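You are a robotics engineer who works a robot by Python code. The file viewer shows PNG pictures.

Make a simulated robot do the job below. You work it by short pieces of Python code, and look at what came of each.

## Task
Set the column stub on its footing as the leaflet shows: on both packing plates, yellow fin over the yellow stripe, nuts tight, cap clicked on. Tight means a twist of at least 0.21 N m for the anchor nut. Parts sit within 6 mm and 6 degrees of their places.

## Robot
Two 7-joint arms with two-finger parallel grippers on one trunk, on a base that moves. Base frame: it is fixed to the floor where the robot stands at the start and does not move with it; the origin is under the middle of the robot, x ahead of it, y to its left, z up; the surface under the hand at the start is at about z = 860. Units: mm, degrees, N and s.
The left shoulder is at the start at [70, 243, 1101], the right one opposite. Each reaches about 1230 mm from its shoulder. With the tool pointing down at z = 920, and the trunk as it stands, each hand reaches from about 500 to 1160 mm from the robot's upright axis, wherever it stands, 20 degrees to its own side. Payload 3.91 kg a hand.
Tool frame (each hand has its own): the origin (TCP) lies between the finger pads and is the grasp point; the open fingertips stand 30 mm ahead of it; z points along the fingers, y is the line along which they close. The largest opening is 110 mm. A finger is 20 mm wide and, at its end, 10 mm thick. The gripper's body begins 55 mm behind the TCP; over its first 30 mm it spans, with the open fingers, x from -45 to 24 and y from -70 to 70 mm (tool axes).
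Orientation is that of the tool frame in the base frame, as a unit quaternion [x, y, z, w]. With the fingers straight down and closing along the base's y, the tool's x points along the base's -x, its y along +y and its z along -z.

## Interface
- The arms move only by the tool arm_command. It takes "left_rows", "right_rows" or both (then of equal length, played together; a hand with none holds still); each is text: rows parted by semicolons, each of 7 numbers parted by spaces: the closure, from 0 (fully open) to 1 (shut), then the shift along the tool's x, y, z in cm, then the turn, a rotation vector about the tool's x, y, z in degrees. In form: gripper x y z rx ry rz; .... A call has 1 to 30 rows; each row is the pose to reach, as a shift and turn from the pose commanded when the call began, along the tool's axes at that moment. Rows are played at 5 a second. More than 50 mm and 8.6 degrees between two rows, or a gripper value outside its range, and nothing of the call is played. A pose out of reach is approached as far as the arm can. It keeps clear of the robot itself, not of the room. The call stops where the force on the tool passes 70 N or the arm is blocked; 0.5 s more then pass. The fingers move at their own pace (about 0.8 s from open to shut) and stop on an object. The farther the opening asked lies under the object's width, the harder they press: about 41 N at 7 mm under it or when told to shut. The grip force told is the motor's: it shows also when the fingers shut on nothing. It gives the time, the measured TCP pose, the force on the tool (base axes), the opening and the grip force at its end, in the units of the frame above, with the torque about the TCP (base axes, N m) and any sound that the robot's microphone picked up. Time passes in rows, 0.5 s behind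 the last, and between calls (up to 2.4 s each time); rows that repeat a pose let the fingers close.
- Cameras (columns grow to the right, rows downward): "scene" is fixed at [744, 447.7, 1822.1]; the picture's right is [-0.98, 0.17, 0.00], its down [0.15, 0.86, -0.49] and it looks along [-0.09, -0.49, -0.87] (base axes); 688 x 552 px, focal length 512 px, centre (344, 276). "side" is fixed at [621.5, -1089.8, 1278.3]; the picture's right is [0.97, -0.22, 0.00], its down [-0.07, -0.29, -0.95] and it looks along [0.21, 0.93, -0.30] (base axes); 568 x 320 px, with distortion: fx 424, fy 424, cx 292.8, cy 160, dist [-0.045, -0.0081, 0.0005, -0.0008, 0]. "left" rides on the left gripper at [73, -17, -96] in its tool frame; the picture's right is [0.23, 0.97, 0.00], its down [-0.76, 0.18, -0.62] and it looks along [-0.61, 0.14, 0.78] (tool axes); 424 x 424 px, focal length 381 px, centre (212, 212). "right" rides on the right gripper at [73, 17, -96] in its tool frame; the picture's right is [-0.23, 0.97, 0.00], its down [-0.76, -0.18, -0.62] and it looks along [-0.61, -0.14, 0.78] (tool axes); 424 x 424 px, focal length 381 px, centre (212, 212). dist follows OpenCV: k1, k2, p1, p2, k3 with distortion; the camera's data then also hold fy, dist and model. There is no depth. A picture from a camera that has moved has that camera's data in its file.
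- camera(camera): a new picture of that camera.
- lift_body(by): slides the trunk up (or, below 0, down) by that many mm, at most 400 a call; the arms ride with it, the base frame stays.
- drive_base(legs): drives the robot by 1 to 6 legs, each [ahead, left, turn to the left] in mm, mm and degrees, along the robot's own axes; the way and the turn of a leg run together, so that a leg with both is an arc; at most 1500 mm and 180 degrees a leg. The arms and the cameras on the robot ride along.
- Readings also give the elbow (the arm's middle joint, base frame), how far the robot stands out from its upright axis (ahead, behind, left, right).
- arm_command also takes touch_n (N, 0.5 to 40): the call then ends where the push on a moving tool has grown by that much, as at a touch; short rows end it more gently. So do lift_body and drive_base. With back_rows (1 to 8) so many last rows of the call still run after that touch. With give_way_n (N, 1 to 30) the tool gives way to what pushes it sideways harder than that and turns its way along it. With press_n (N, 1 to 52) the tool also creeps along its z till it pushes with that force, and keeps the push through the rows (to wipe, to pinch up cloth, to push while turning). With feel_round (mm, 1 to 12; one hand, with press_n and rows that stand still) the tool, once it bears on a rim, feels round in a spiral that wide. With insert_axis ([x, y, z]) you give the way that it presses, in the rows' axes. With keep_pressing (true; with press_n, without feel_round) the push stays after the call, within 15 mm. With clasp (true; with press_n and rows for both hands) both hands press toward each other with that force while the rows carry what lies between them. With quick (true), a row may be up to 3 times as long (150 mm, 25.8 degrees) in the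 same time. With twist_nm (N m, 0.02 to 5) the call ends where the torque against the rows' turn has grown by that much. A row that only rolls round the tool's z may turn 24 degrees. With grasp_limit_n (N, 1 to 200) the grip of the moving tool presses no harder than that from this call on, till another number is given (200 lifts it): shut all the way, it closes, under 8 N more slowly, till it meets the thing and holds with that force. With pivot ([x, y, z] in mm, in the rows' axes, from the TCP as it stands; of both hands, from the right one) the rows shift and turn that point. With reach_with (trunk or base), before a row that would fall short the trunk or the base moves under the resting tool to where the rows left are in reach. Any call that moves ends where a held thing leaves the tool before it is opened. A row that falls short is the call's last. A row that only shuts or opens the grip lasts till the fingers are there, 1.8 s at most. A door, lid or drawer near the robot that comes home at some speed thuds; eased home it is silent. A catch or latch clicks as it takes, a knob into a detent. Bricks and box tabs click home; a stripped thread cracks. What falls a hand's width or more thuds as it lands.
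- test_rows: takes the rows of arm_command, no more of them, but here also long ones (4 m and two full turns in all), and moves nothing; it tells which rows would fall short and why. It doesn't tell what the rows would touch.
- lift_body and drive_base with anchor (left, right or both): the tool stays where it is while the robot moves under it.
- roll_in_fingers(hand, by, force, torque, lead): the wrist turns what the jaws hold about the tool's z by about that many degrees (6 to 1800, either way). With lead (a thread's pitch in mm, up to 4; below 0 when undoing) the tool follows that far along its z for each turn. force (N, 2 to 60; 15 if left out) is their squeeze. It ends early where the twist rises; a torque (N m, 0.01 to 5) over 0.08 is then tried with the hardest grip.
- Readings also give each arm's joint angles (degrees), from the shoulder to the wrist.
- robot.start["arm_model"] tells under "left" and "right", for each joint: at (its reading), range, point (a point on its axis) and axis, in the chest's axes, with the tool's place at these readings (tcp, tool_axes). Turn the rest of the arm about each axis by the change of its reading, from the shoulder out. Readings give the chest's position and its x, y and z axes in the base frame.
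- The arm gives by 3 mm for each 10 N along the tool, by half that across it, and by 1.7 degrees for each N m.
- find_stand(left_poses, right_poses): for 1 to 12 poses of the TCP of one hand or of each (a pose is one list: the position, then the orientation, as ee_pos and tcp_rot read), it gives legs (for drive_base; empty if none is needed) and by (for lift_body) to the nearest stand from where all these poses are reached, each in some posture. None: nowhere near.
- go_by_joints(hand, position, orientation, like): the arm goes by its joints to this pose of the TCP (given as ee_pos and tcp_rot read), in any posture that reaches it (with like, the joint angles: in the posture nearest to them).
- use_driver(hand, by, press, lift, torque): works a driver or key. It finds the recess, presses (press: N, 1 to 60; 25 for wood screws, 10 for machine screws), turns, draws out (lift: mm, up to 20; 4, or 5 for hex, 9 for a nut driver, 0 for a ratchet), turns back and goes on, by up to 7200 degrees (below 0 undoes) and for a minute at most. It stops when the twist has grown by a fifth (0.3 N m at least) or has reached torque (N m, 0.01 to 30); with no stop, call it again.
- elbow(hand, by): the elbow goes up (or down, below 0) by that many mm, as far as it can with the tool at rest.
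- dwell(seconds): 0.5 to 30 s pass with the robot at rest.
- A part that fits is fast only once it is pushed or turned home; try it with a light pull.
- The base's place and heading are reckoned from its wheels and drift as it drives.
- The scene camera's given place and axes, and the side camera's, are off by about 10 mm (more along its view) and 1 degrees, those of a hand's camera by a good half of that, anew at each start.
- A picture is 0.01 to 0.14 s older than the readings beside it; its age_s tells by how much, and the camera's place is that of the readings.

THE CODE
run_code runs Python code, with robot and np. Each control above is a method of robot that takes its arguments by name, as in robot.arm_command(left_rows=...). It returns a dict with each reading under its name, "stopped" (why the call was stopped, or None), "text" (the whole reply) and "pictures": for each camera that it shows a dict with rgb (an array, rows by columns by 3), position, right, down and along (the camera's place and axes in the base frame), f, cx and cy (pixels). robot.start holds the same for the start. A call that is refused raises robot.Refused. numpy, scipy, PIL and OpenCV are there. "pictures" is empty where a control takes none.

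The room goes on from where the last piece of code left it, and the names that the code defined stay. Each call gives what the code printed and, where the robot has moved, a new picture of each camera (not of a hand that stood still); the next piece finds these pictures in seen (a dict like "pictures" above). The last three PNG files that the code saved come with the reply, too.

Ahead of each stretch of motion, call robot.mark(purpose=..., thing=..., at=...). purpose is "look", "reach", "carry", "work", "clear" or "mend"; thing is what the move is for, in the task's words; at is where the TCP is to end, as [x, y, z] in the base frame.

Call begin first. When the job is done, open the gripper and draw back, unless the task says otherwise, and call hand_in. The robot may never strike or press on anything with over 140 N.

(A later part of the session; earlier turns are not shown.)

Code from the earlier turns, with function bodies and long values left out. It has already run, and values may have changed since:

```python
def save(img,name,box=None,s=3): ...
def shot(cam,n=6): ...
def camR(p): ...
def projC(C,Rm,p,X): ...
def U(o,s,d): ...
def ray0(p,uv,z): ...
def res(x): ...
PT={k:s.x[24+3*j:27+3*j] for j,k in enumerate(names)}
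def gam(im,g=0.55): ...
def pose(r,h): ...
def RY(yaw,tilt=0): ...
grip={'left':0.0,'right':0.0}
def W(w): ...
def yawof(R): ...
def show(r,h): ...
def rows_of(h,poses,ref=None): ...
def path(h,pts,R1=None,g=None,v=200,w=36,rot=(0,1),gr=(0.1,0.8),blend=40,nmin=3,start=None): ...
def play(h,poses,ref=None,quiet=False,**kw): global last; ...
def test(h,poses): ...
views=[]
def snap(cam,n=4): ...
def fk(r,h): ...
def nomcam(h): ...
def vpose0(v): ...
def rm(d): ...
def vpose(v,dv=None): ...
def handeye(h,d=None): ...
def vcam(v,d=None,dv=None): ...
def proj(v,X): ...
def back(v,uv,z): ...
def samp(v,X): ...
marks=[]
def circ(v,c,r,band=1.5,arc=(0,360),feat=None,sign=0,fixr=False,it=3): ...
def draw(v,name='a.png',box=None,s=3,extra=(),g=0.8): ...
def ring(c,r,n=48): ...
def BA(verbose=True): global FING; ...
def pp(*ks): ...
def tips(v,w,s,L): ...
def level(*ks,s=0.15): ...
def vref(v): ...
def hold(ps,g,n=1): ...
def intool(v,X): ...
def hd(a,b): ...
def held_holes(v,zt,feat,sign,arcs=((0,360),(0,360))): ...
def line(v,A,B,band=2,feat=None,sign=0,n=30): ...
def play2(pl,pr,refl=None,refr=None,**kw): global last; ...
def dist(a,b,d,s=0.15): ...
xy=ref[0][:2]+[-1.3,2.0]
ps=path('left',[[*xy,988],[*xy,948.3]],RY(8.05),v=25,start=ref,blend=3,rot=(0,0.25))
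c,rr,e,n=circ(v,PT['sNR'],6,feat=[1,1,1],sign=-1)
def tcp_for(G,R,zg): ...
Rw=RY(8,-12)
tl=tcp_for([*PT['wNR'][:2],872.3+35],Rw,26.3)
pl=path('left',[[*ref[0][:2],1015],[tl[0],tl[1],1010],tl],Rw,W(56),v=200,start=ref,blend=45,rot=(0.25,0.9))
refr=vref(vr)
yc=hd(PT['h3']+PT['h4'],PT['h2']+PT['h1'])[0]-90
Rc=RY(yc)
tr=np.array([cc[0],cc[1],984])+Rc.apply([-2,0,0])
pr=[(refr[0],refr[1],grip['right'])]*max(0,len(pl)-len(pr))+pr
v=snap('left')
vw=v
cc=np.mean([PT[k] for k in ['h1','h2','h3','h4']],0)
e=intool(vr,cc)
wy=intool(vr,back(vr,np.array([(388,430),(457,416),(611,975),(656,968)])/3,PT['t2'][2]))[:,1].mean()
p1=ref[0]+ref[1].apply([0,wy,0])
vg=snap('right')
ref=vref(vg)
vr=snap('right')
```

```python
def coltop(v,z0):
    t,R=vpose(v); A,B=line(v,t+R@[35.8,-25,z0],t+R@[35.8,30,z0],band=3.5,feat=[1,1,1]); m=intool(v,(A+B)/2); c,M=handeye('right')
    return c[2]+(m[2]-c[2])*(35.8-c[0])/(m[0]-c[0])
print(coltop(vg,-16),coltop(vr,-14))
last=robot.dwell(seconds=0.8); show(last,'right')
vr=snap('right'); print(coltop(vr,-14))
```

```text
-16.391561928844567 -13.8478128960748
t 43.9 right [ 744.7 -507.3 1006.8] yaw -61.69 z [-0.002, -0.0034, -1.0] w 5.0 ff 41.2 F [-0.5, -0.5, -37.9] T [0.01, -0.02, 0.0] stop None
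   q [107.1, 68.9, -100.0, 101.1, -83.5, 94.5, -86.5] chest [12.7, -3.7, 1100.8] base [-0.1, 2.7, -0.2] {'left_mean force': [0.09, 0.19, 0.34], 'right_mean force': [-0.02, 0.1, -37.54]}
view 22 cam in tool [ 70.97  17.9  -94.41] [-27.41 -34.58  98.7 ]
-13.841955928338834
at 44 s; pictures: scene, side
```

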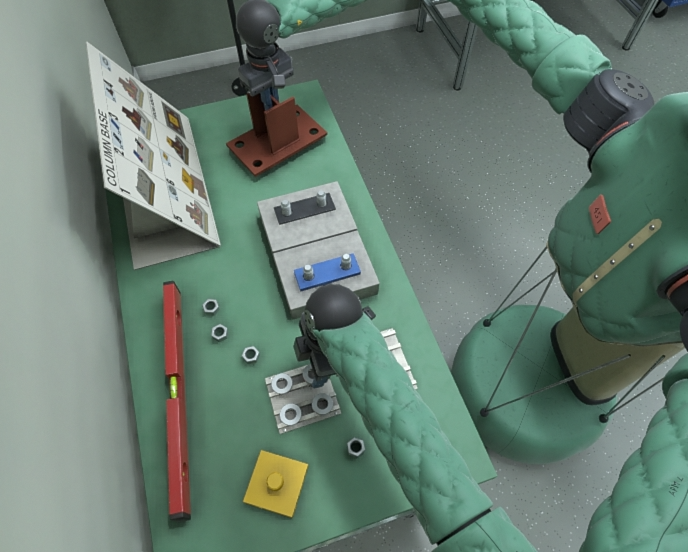

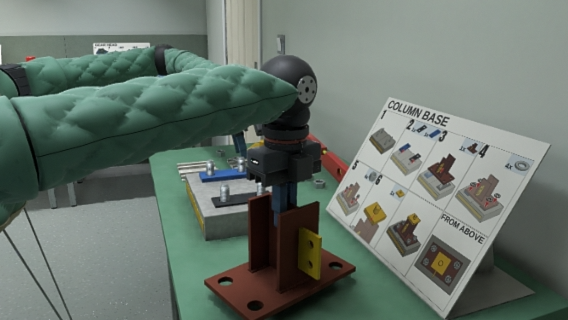

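```python
for i in (7,8,9,10):
    w_=views[i]; t,R=vpose(w_); print(i,[intool(w_,circ(w_,t+R@[x,0,16],11.6,band=2,feat=[-1,0,1],sign=1)[0]) for x in (39,-41)] if i<10 else '')
SC=np.mean([PT[k] for k in ['sNL','sFL','sNR','sFR']],0); FH=8.0; print(SC,hd(PT['sNR']+PT['sFR'],PT['sNL']+PT['sFL']))
ref=vref(vr); Rf=RY(FH-180)
tr=np.array([SC[0],SC[1],1095.])+Rf.apply([-2.8,0,0])
full=path('right',[[*ref[0][:2],1105],[tr[0],tr[1],1105],tr],Rf,v=80,start=ref,blend=35)
test('right',full)
mid=[ref[0][0]-2,ref[0][1]+12,1075]
play('right',path('right',[mid],RY(-80),v=40,w=12,start=ref),ref)
vr=snap('right'); print(coltop(vr,-13)); draw(vr,s=2)
```

```text
7 [array([38.99,  0.04, 16.  ]), array([-41.87,   0.21,  16.  ])]
8 [array([38.97,  0.05, 16.  ]), array([-41.82,   0.13,  16.  ])]
9 [array([39.02,  0.07, 16.  ]), array([-41.63,   0.13,  16.  ])]
10 
[ 698.21 -169.15  957.22] (np.float64(97.96927730156939), np.float64(339.9904035837837))
every row is in reach
t 47.0 right [ 743.1 -497.1 1075.8] yaw -80.18 z [0.0028, 0.0002, -1.0] w 5.0 ff 40.6 F [0.2, 1.3, -36.2] T [-0.04, 0.03, 0.03] stop None
   q [110.9, 67.5, -97.6, 100.2, -80.7, 99.5, -66.8] chest [15.1, -4.7, 1102.1] base [-0.1, 2.7, -0.2] {"right joints allow a turn about the tool's z of": [240.0, -100.0]}
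view 23 cam in tool [ 73.64  16.77 -95.87] [-27.32 -34.53  98.68]
-13.613675981668266
at 47 s; pictures: scene, right, side, a.png
```

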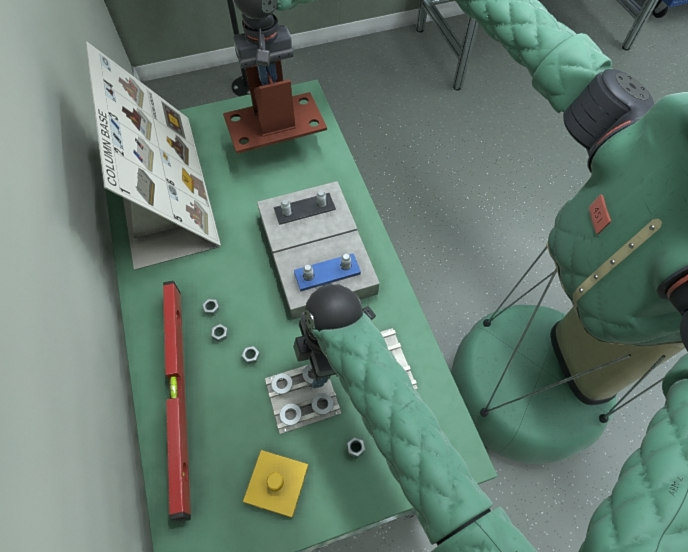

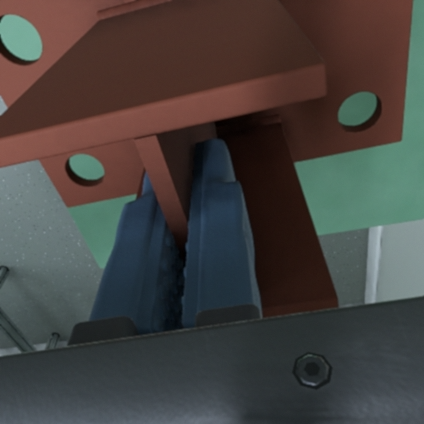

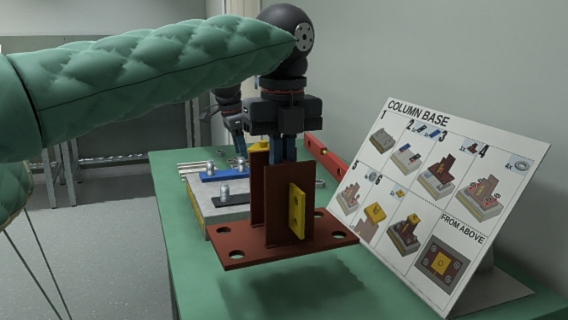

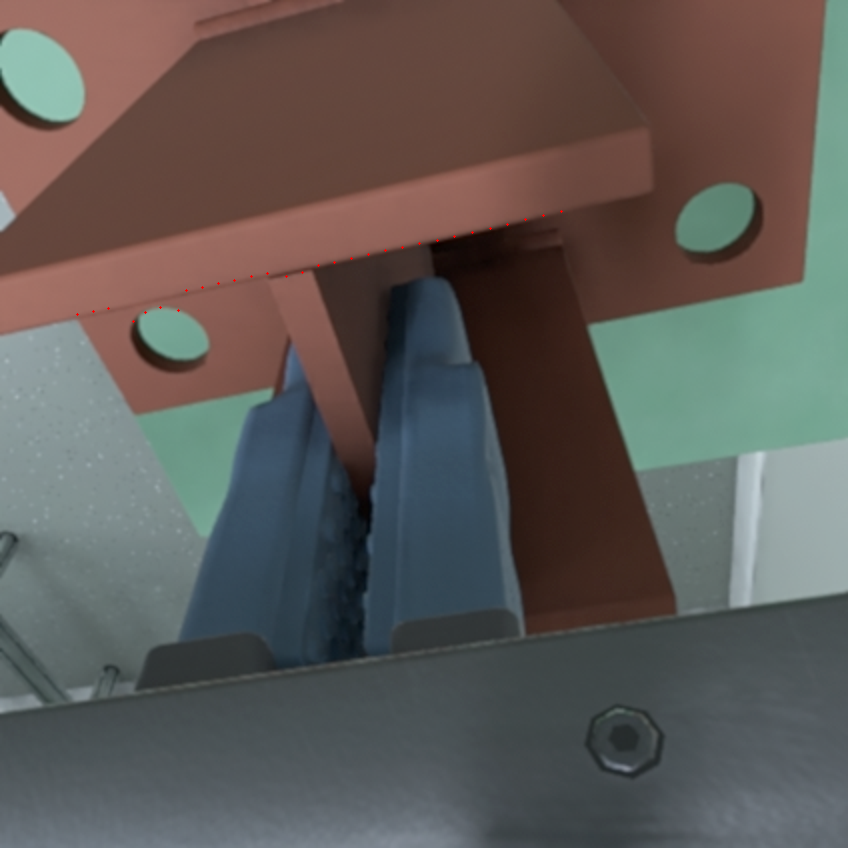

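```python
ref=vref(vr); tr[2]=1090
ps=path('right',[[ref[0][0]-4,ref[0][1]+35,1103],[tr[0]+3,tr[1]-20,1103],tr],Rf,v=85,w=24,start=ref,blend=35,rot=(0,0.9)); print(len(ps))
robot.mark(purpose='carry',thing='column stub',at=[696,-169,1046])
play('right',ps,ref)
vr=snap('right'); print(coltop(vr,-13)); marks.clear(); draw(vr,extra=[ring(PT[k],6) for k in ['sNL','sFL','sNR','sFR']])
sc=snap('scene'); sd=snap('side')
draw(sc,'b.png',(250,150,390,310),7,extra=[ring(PT[k],6,16) for k in ['sNL','sFL','sNR','sFR']]); draw(sd,'c.png',(175,110,305,240),8)
```

```text
27
t 53.1 right [ 696.4 -170.2 1090.6] yaw -171.62 z [-0.0001, 0.002, -1.0] w 5.0 ff 40.4 F [0.2, -0.3, -37.8] T [0.0, 0.03, -0.01] stop None
   q [115.6, 45.9, -100.6, 112.2, -71.3, 90.5, 56.7] chest [14.2, -1.2, 1101.8] base [-0.1, 2.7, -0.2] {"right joints allow a turn about the tool's z of": [120.0, -230.0]}
view 24 cam in tool [ 72.31  16.12 -94.52] [-27.34 -34.62  98.9 ]
-13.145781958381775
at 53 s; pictures: scene, right, side, a.png, b.png, c.png
```

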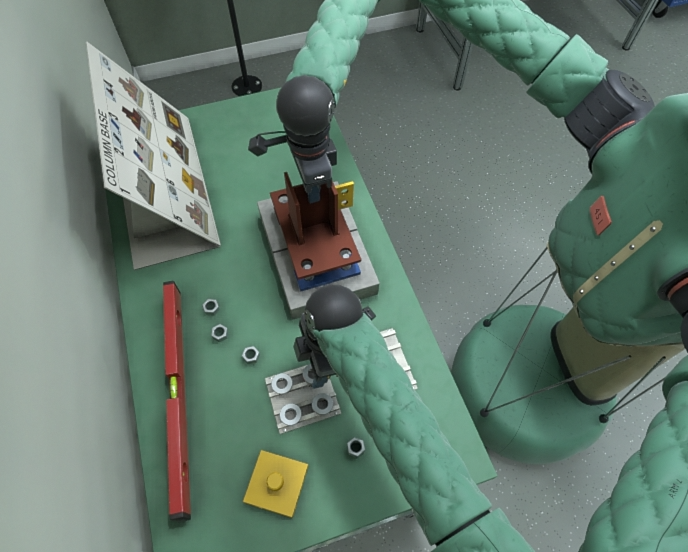

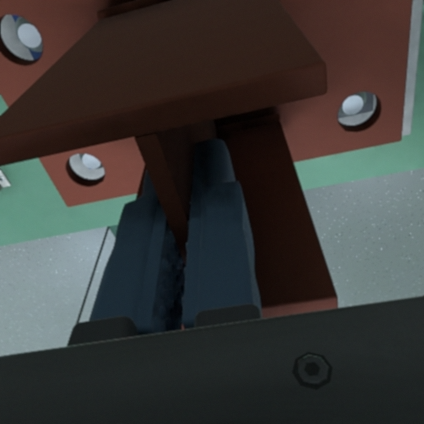

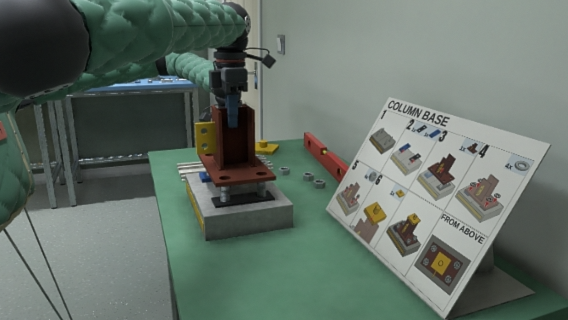

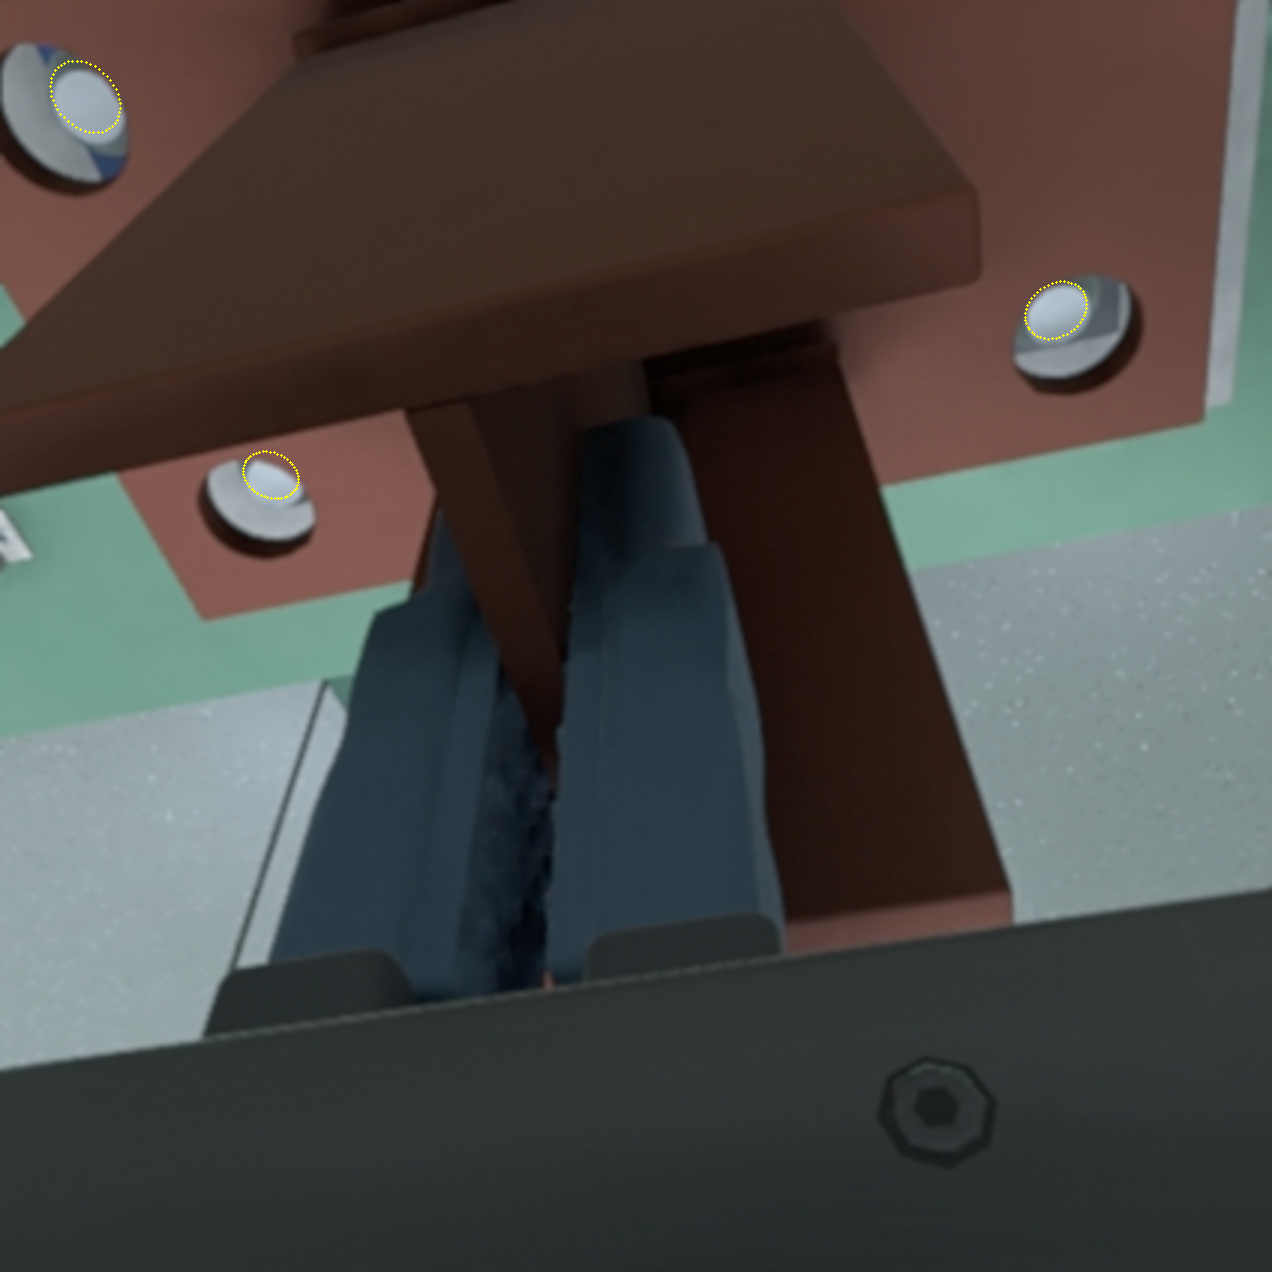

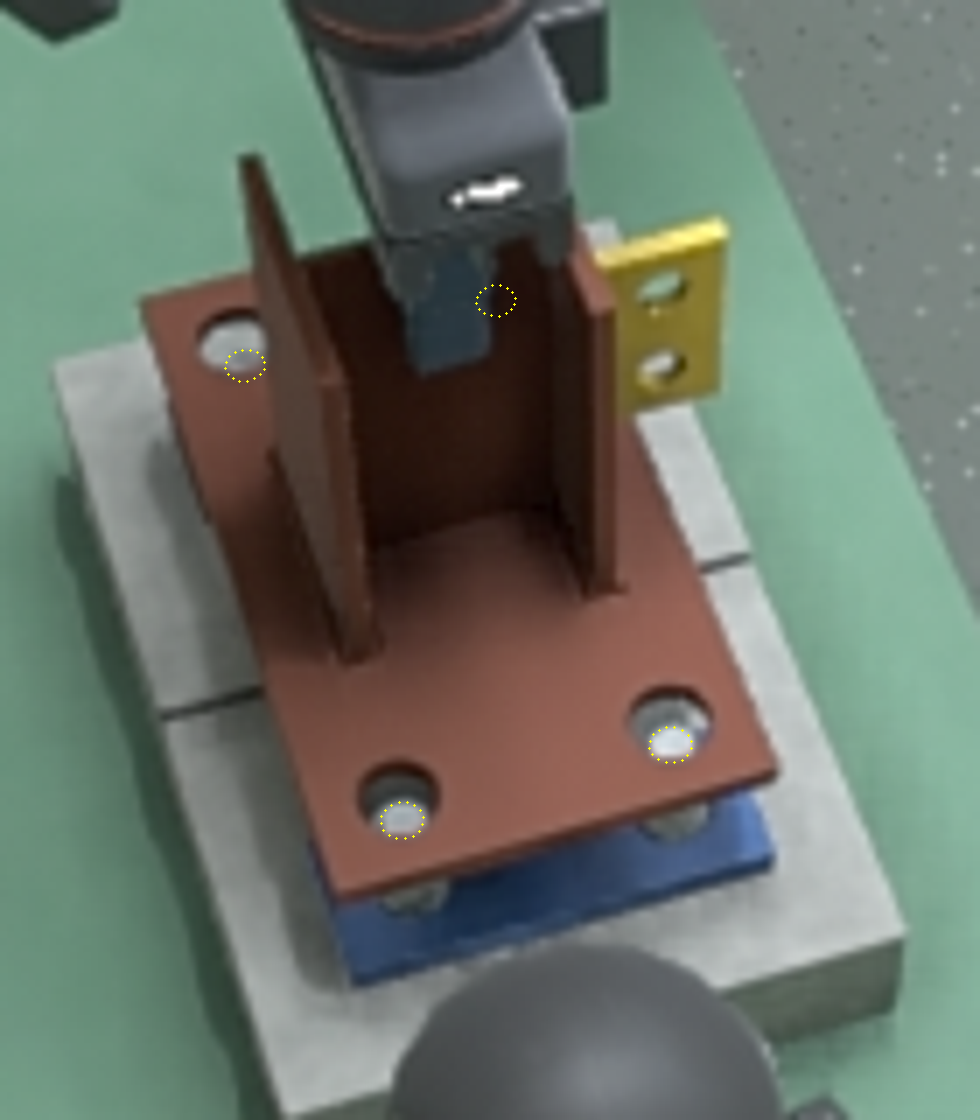

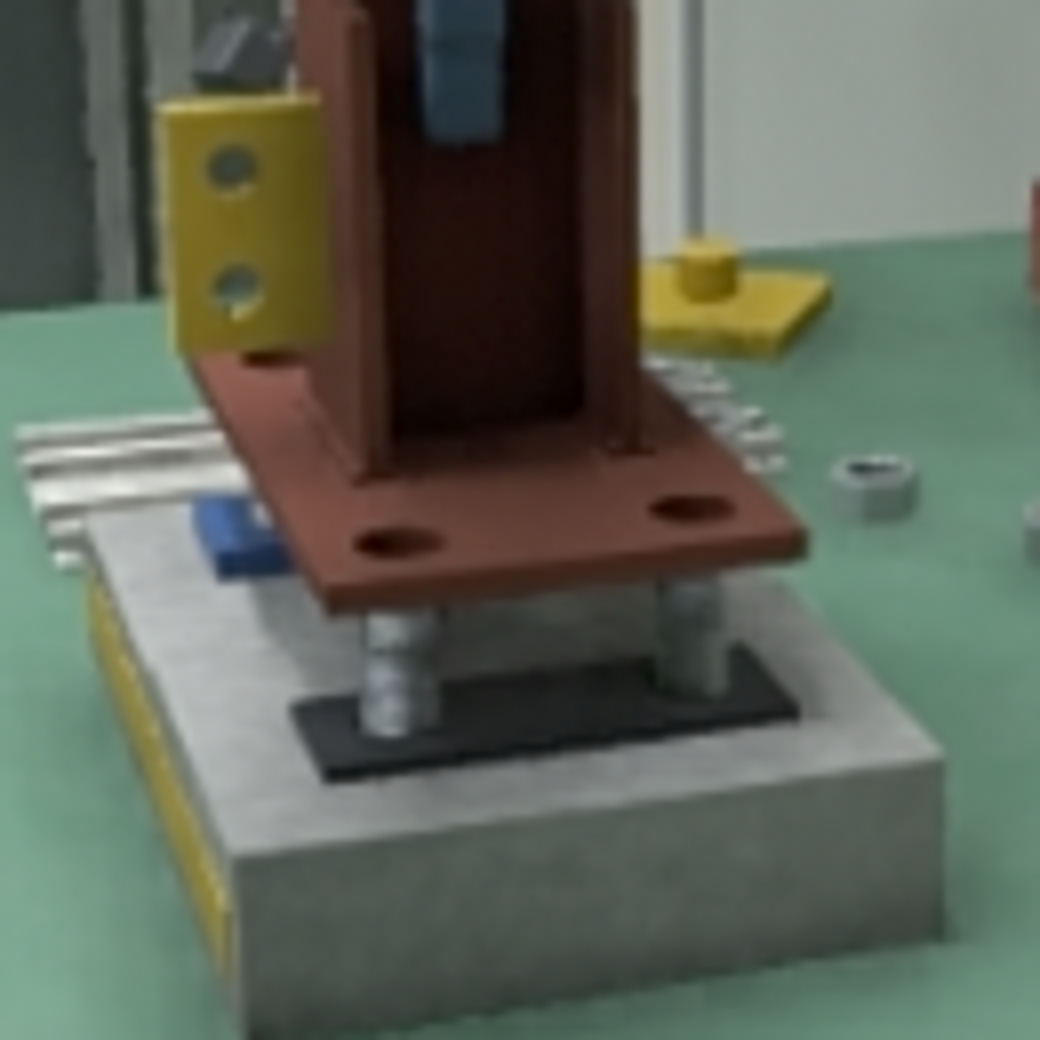

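```python
marks.clear()
for k,arc in (('sFL',(0,360)),('sNR',(0,360)),('sNL',(80,280))):
    c,rr,e,n=circ(vr,PT[k],5.9,band=1.2,feat=[1,1,1],sign=-1,arc=arc,fixr=True); print(k,c-PT[k],e,n); vr['obs'][k]=(*proj(vr,c)[0],0.4 if k!='sNL' else 0.8)
BA(); pp('sNL','sFL','sNR','sFR')
t,R=vpose(vr); HH={}
for k in ['sFL','sNR','sNL']:
    c,rr,e,n=circ(vr,[*PT[k][:2],t[2]-117],12,band=2,feat=[1,-1,0],sign=1); HH[k]=c; print(k,c,rr,e,n,c-PT[k])
print(hd(HH['sNR'],HH['sNL']),hd(HH['sNL'],HH['sFL']),hd(PT['sNR'],PT['sNL']),t)
print(back(sc,np.array([(399,799),(670,722)])/7+[250,150],t[2]-117))
draw(vr)
```

```text
sFL [-1.66  0.2   0.  ] 0.13353147431623347 90
sNR [-0.77 -0.57  0.  ] 0.23951495824072921 90
sNL [-2.01 -0.26  0.  ] 0.16419403407744015 50
cost 66.1 dof 255 fing [ 9.51  0.95 30.02] bad [((6, 'kcFR'), np.float64(-3.0))]
scene [ 5.13 -5.13  7.07 -0.12  0.09 -0.44] [3.88 2.23 2.63 0.15 0.22 0.07]
side [-2.97 -9.74  7.19 -0.9  -0.65 -0.13] [1.61 1.73 2.23 0.1  0.15 0.08]
left [ 1.9   5.34 -0.75 -0.31  0.07 -0.16] [0.35 0.31 0.63 0.1  0.12 0.08]
right [-3.35  6.53  6.79 -0.1   0.42  0.26] [0.43 0.33 0.55 0.11 0.13 0.09]
sNL [646.31 -90.7  957.93] +- [0.33 0.26 0.7 ]
sFL [725.46 -79.41 957.89] +- [0.35 0.29 0.7 ]
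sNR [ 670.23 -258.98  957.88] +- [0.32 0.26 0.7 ]
sFR [ 749.43 -247.75  957.88] +- [0.33 0.3  0.71]
sFL [726.53 -79.78 972.81] 12.101324987560481 0.16885566641746141 66 [ 1.07 -0.37 14.91]
sNR [ 671.91 -258.18  972.81] 12.085748497246206 0.1559314241628149 90 [ 1.68  0.79 14.92]
sNL [648.03 -91.17 972.81] 12.093300829509271 0.17749022845827334 90 [ 1.72 -0.47 14.87]
(np.float64(98.13886001822554), np.float64(168.71698684989076)) (np.float64(8.249052846040097), np.float64(79.32272386445452)) (np.float64(98.09142436610158), np.float64(169.9723132332805)) [ 696.5  -169.51 1089.81]
[[725.98 -77.57 972.81]
 [647.07 -88.93 972.81]]
at 53 s; pictures: a.png
```

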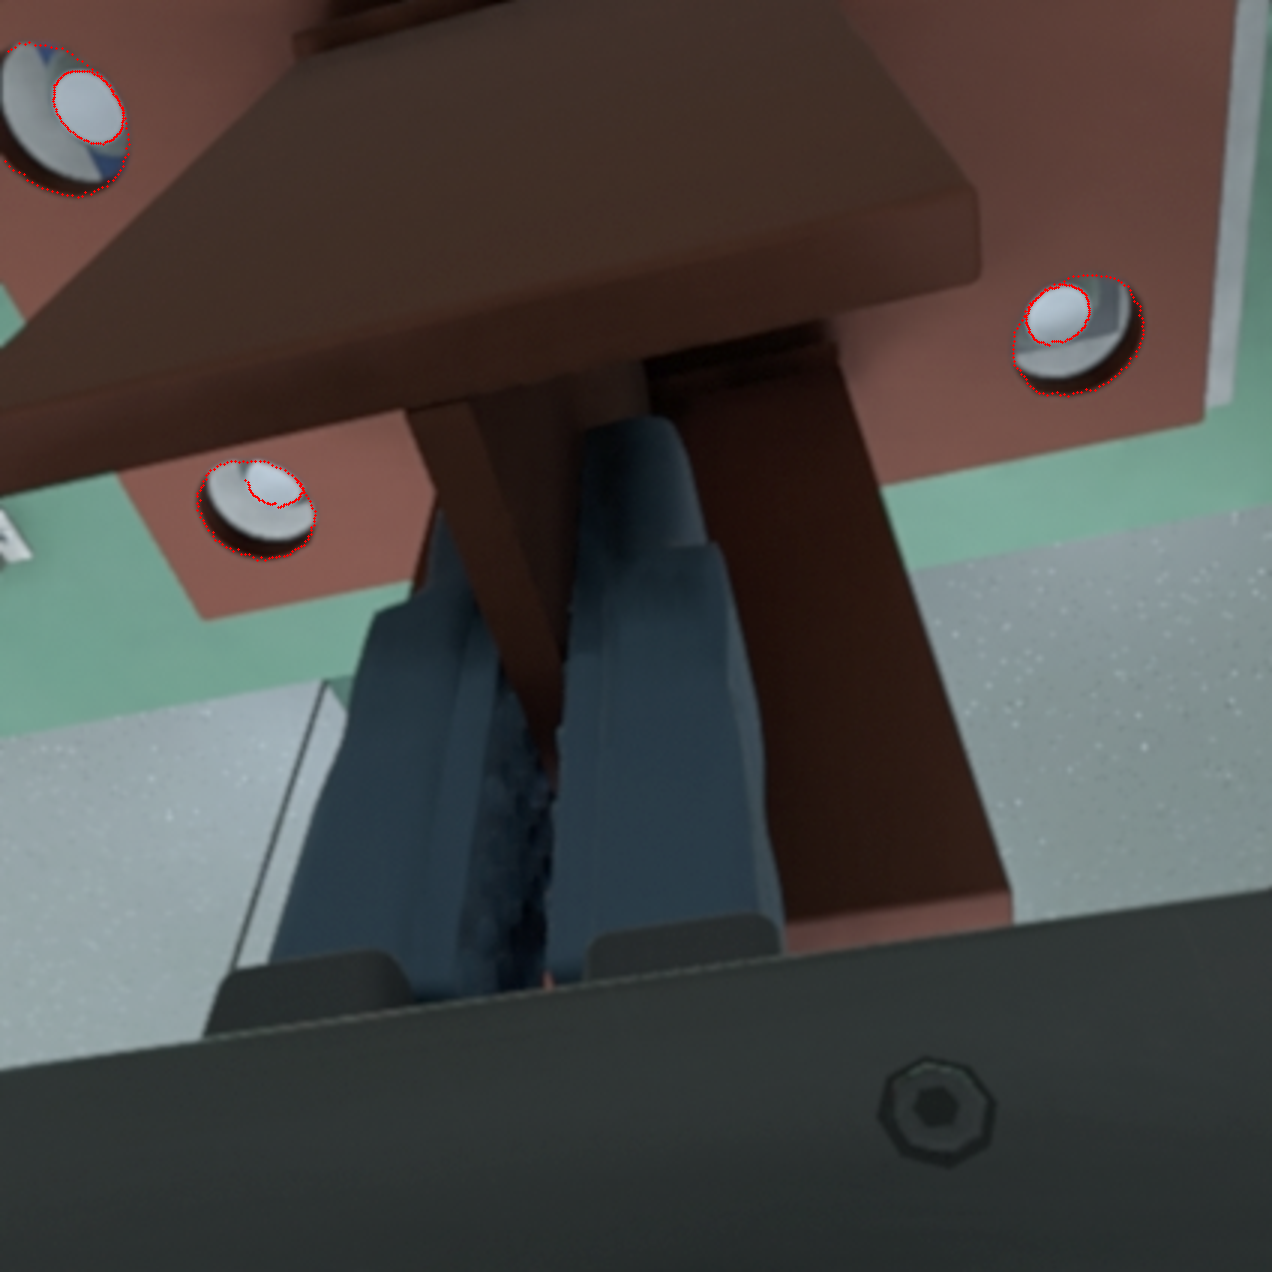

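```python
ref=vref(vr); xy=ref[0][:2]+[-0.8,0]
robot.mark(purpose='carry',thing='column stub',at=[*map(float,xy),1047])
ps=path('right',[[*xy,1085],[*xy,1038]],v=20,start=ref,blend=2)
play('right',ps,ref,touch_n=28)
vr=snap('right'); print(coltop(vr,-13)); marks.clear(); draw(vr,s=2,extra=[ring(PT[k],6) for k in ['sNL','sFL','sNR','sFR']])
sd=snap('side'); draw(sd,'c.png',(175,110,305,240),8)
```

```text
t 57.2 right [ 695.3 -169.6 1050.2] yaw -171.74 z [0.0, 0.0, -1.0] w 5.0 ff 40.2 F [1.1, 0.3, -34.3] T [0.23, -0.19, -0.1] stop stopped in row 18 (right hand): the force on the tool changed by as much as was asked; the commanded pose now lies on the row's line, as far along as the tool got
   q [113.3, 46.2, -102.1, 113.6, -74.0, 88.1, 57.1] chest [14.7, -1.0, 1100.6] base [-0.1, 2.7, -0.2] {"right joints allow a turn about the tool's z of": [120.0, -230.0], 'stopped in row 18 (right hand)': "the force on the tool changed by as much as was asked; the commanded pose now lies on the row's line, as far along as the tool got"}
view 27 cam in tool [ 73.74  15.46 -95.  ] [-27.49 -34.53  98.82]
-12.83296530690211
at 57 s; pictures: scene, right, side, a.png, c.png
```

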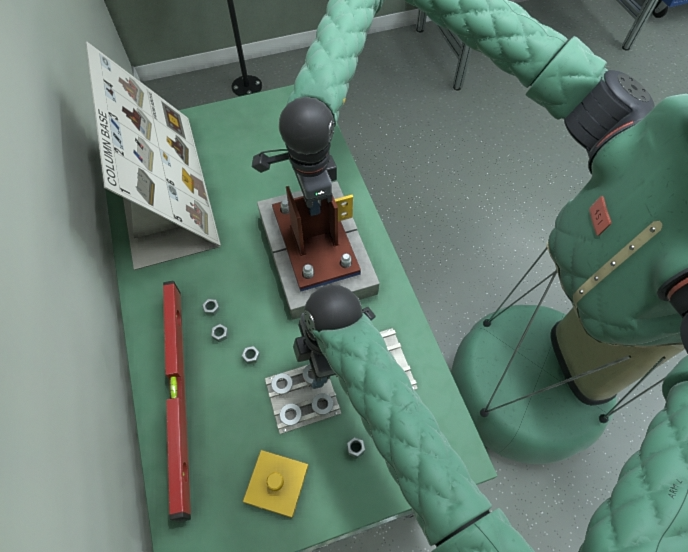

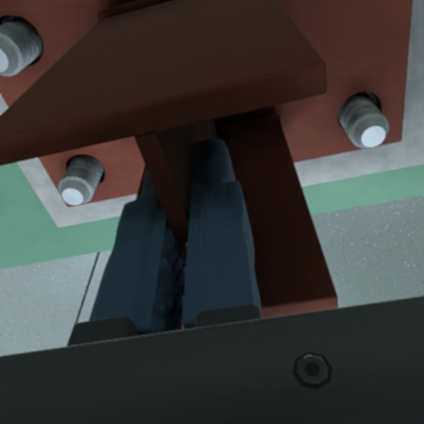

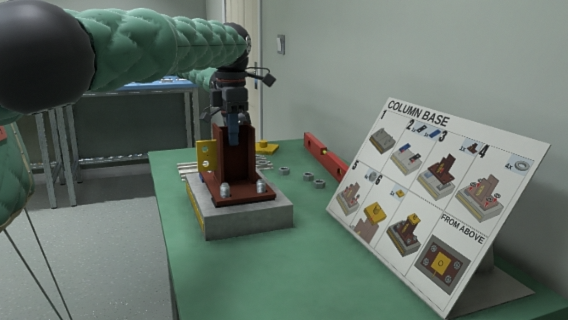

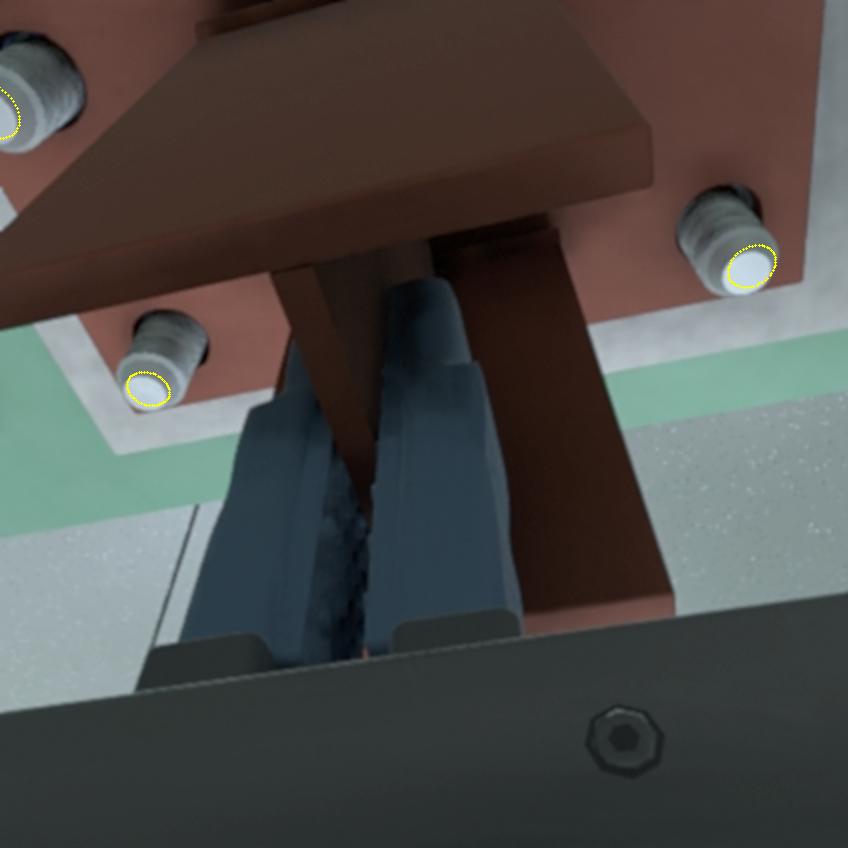

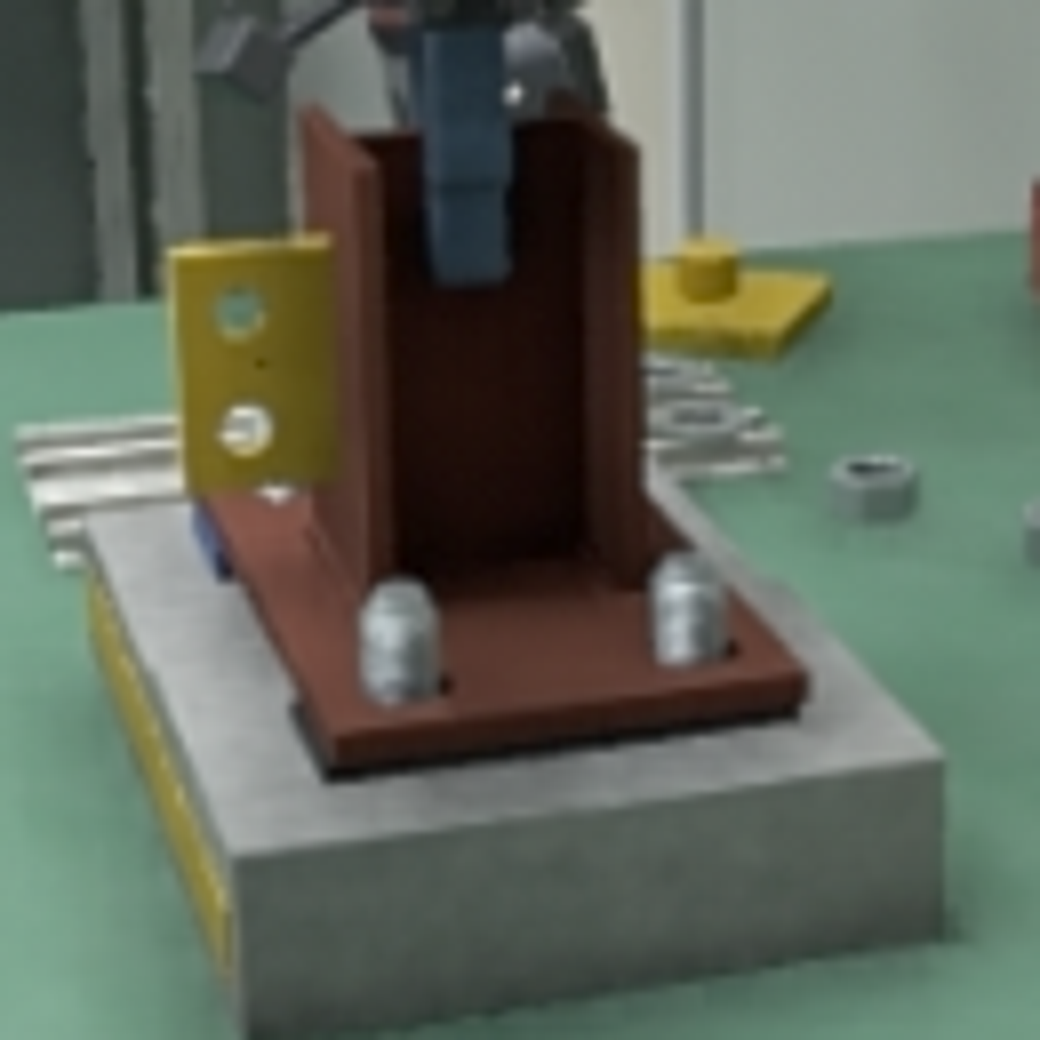

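```python
ref=vref(vr); p1=ref[0]-[0,0,6]
robot.mark(purpose='clear',thing='column stub',at=p1.tolist())
ps=path('right',[p1],v=15,start=ref)
play('right',hold(ps,W(28)),ref)
vr=snap('right'); print(coltop(vr,-15)); marks.clear(); draw(vr,s=3,extra=[ring(PT[k],6) for k in ['sNL','sFL','sNR','sFR']])
ref=vref(vr); tr=[660,-520,1215]
robot.mark(purpose='clear',thing='column stub',at=tr)
play('right',path('right',[[*ref[0][:2],1170],tr],v=220,start=ref,blend=50),ref)
sc=snap('scene'); sd=snap('side'); draw(sc,'b.png',(250,160,390,320),7); draw(sd,'c.png',(175,110,305,240),8)
```

```text
t 59.1 right [ 695.4 -170.8 1045.1] yaw -171.86 z [-0.0003, 0.004, -1.0] w 27.8 ff 0.2 F [0.9, 0.4, 0.2] T [0.0, 0.03, 0.03] stop None
   q [112.6, 46.3, -102.1, 113.6, -74.5, 87.8, 57.1] chest [10.2, 0.3, 1100.5] base [-0.1, 2.7, -0.2] {"right joints allow a turn about the tool's z of": [120.0, -230.0]}
view 29 cam in tool [ 70.93  17.34 -94.55] [-27.58 -34.42  98.65]
-18.392439018958
t 63.2 right [ 659.  -519.7 1213.2] yaw -171.86 z [0.0017, 0.0041, -1.0] w 27.8 ff 0.0 F [0.9, -0.8, 0.4] T [0.01, -0.01, 0.03] stop None
   q [125.3, 71.2, -98.7, 102.6, -73.3, 111.1, 25.4] chest [9.8, -2.0, 1102.7] base [-0.1, 2.7, -0.2] {"right joints allow a turn about the tool's z of": [150.0, -190.0]}
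at 63 s; pictures: scene, right, side, a.png, b.png, c.png
```

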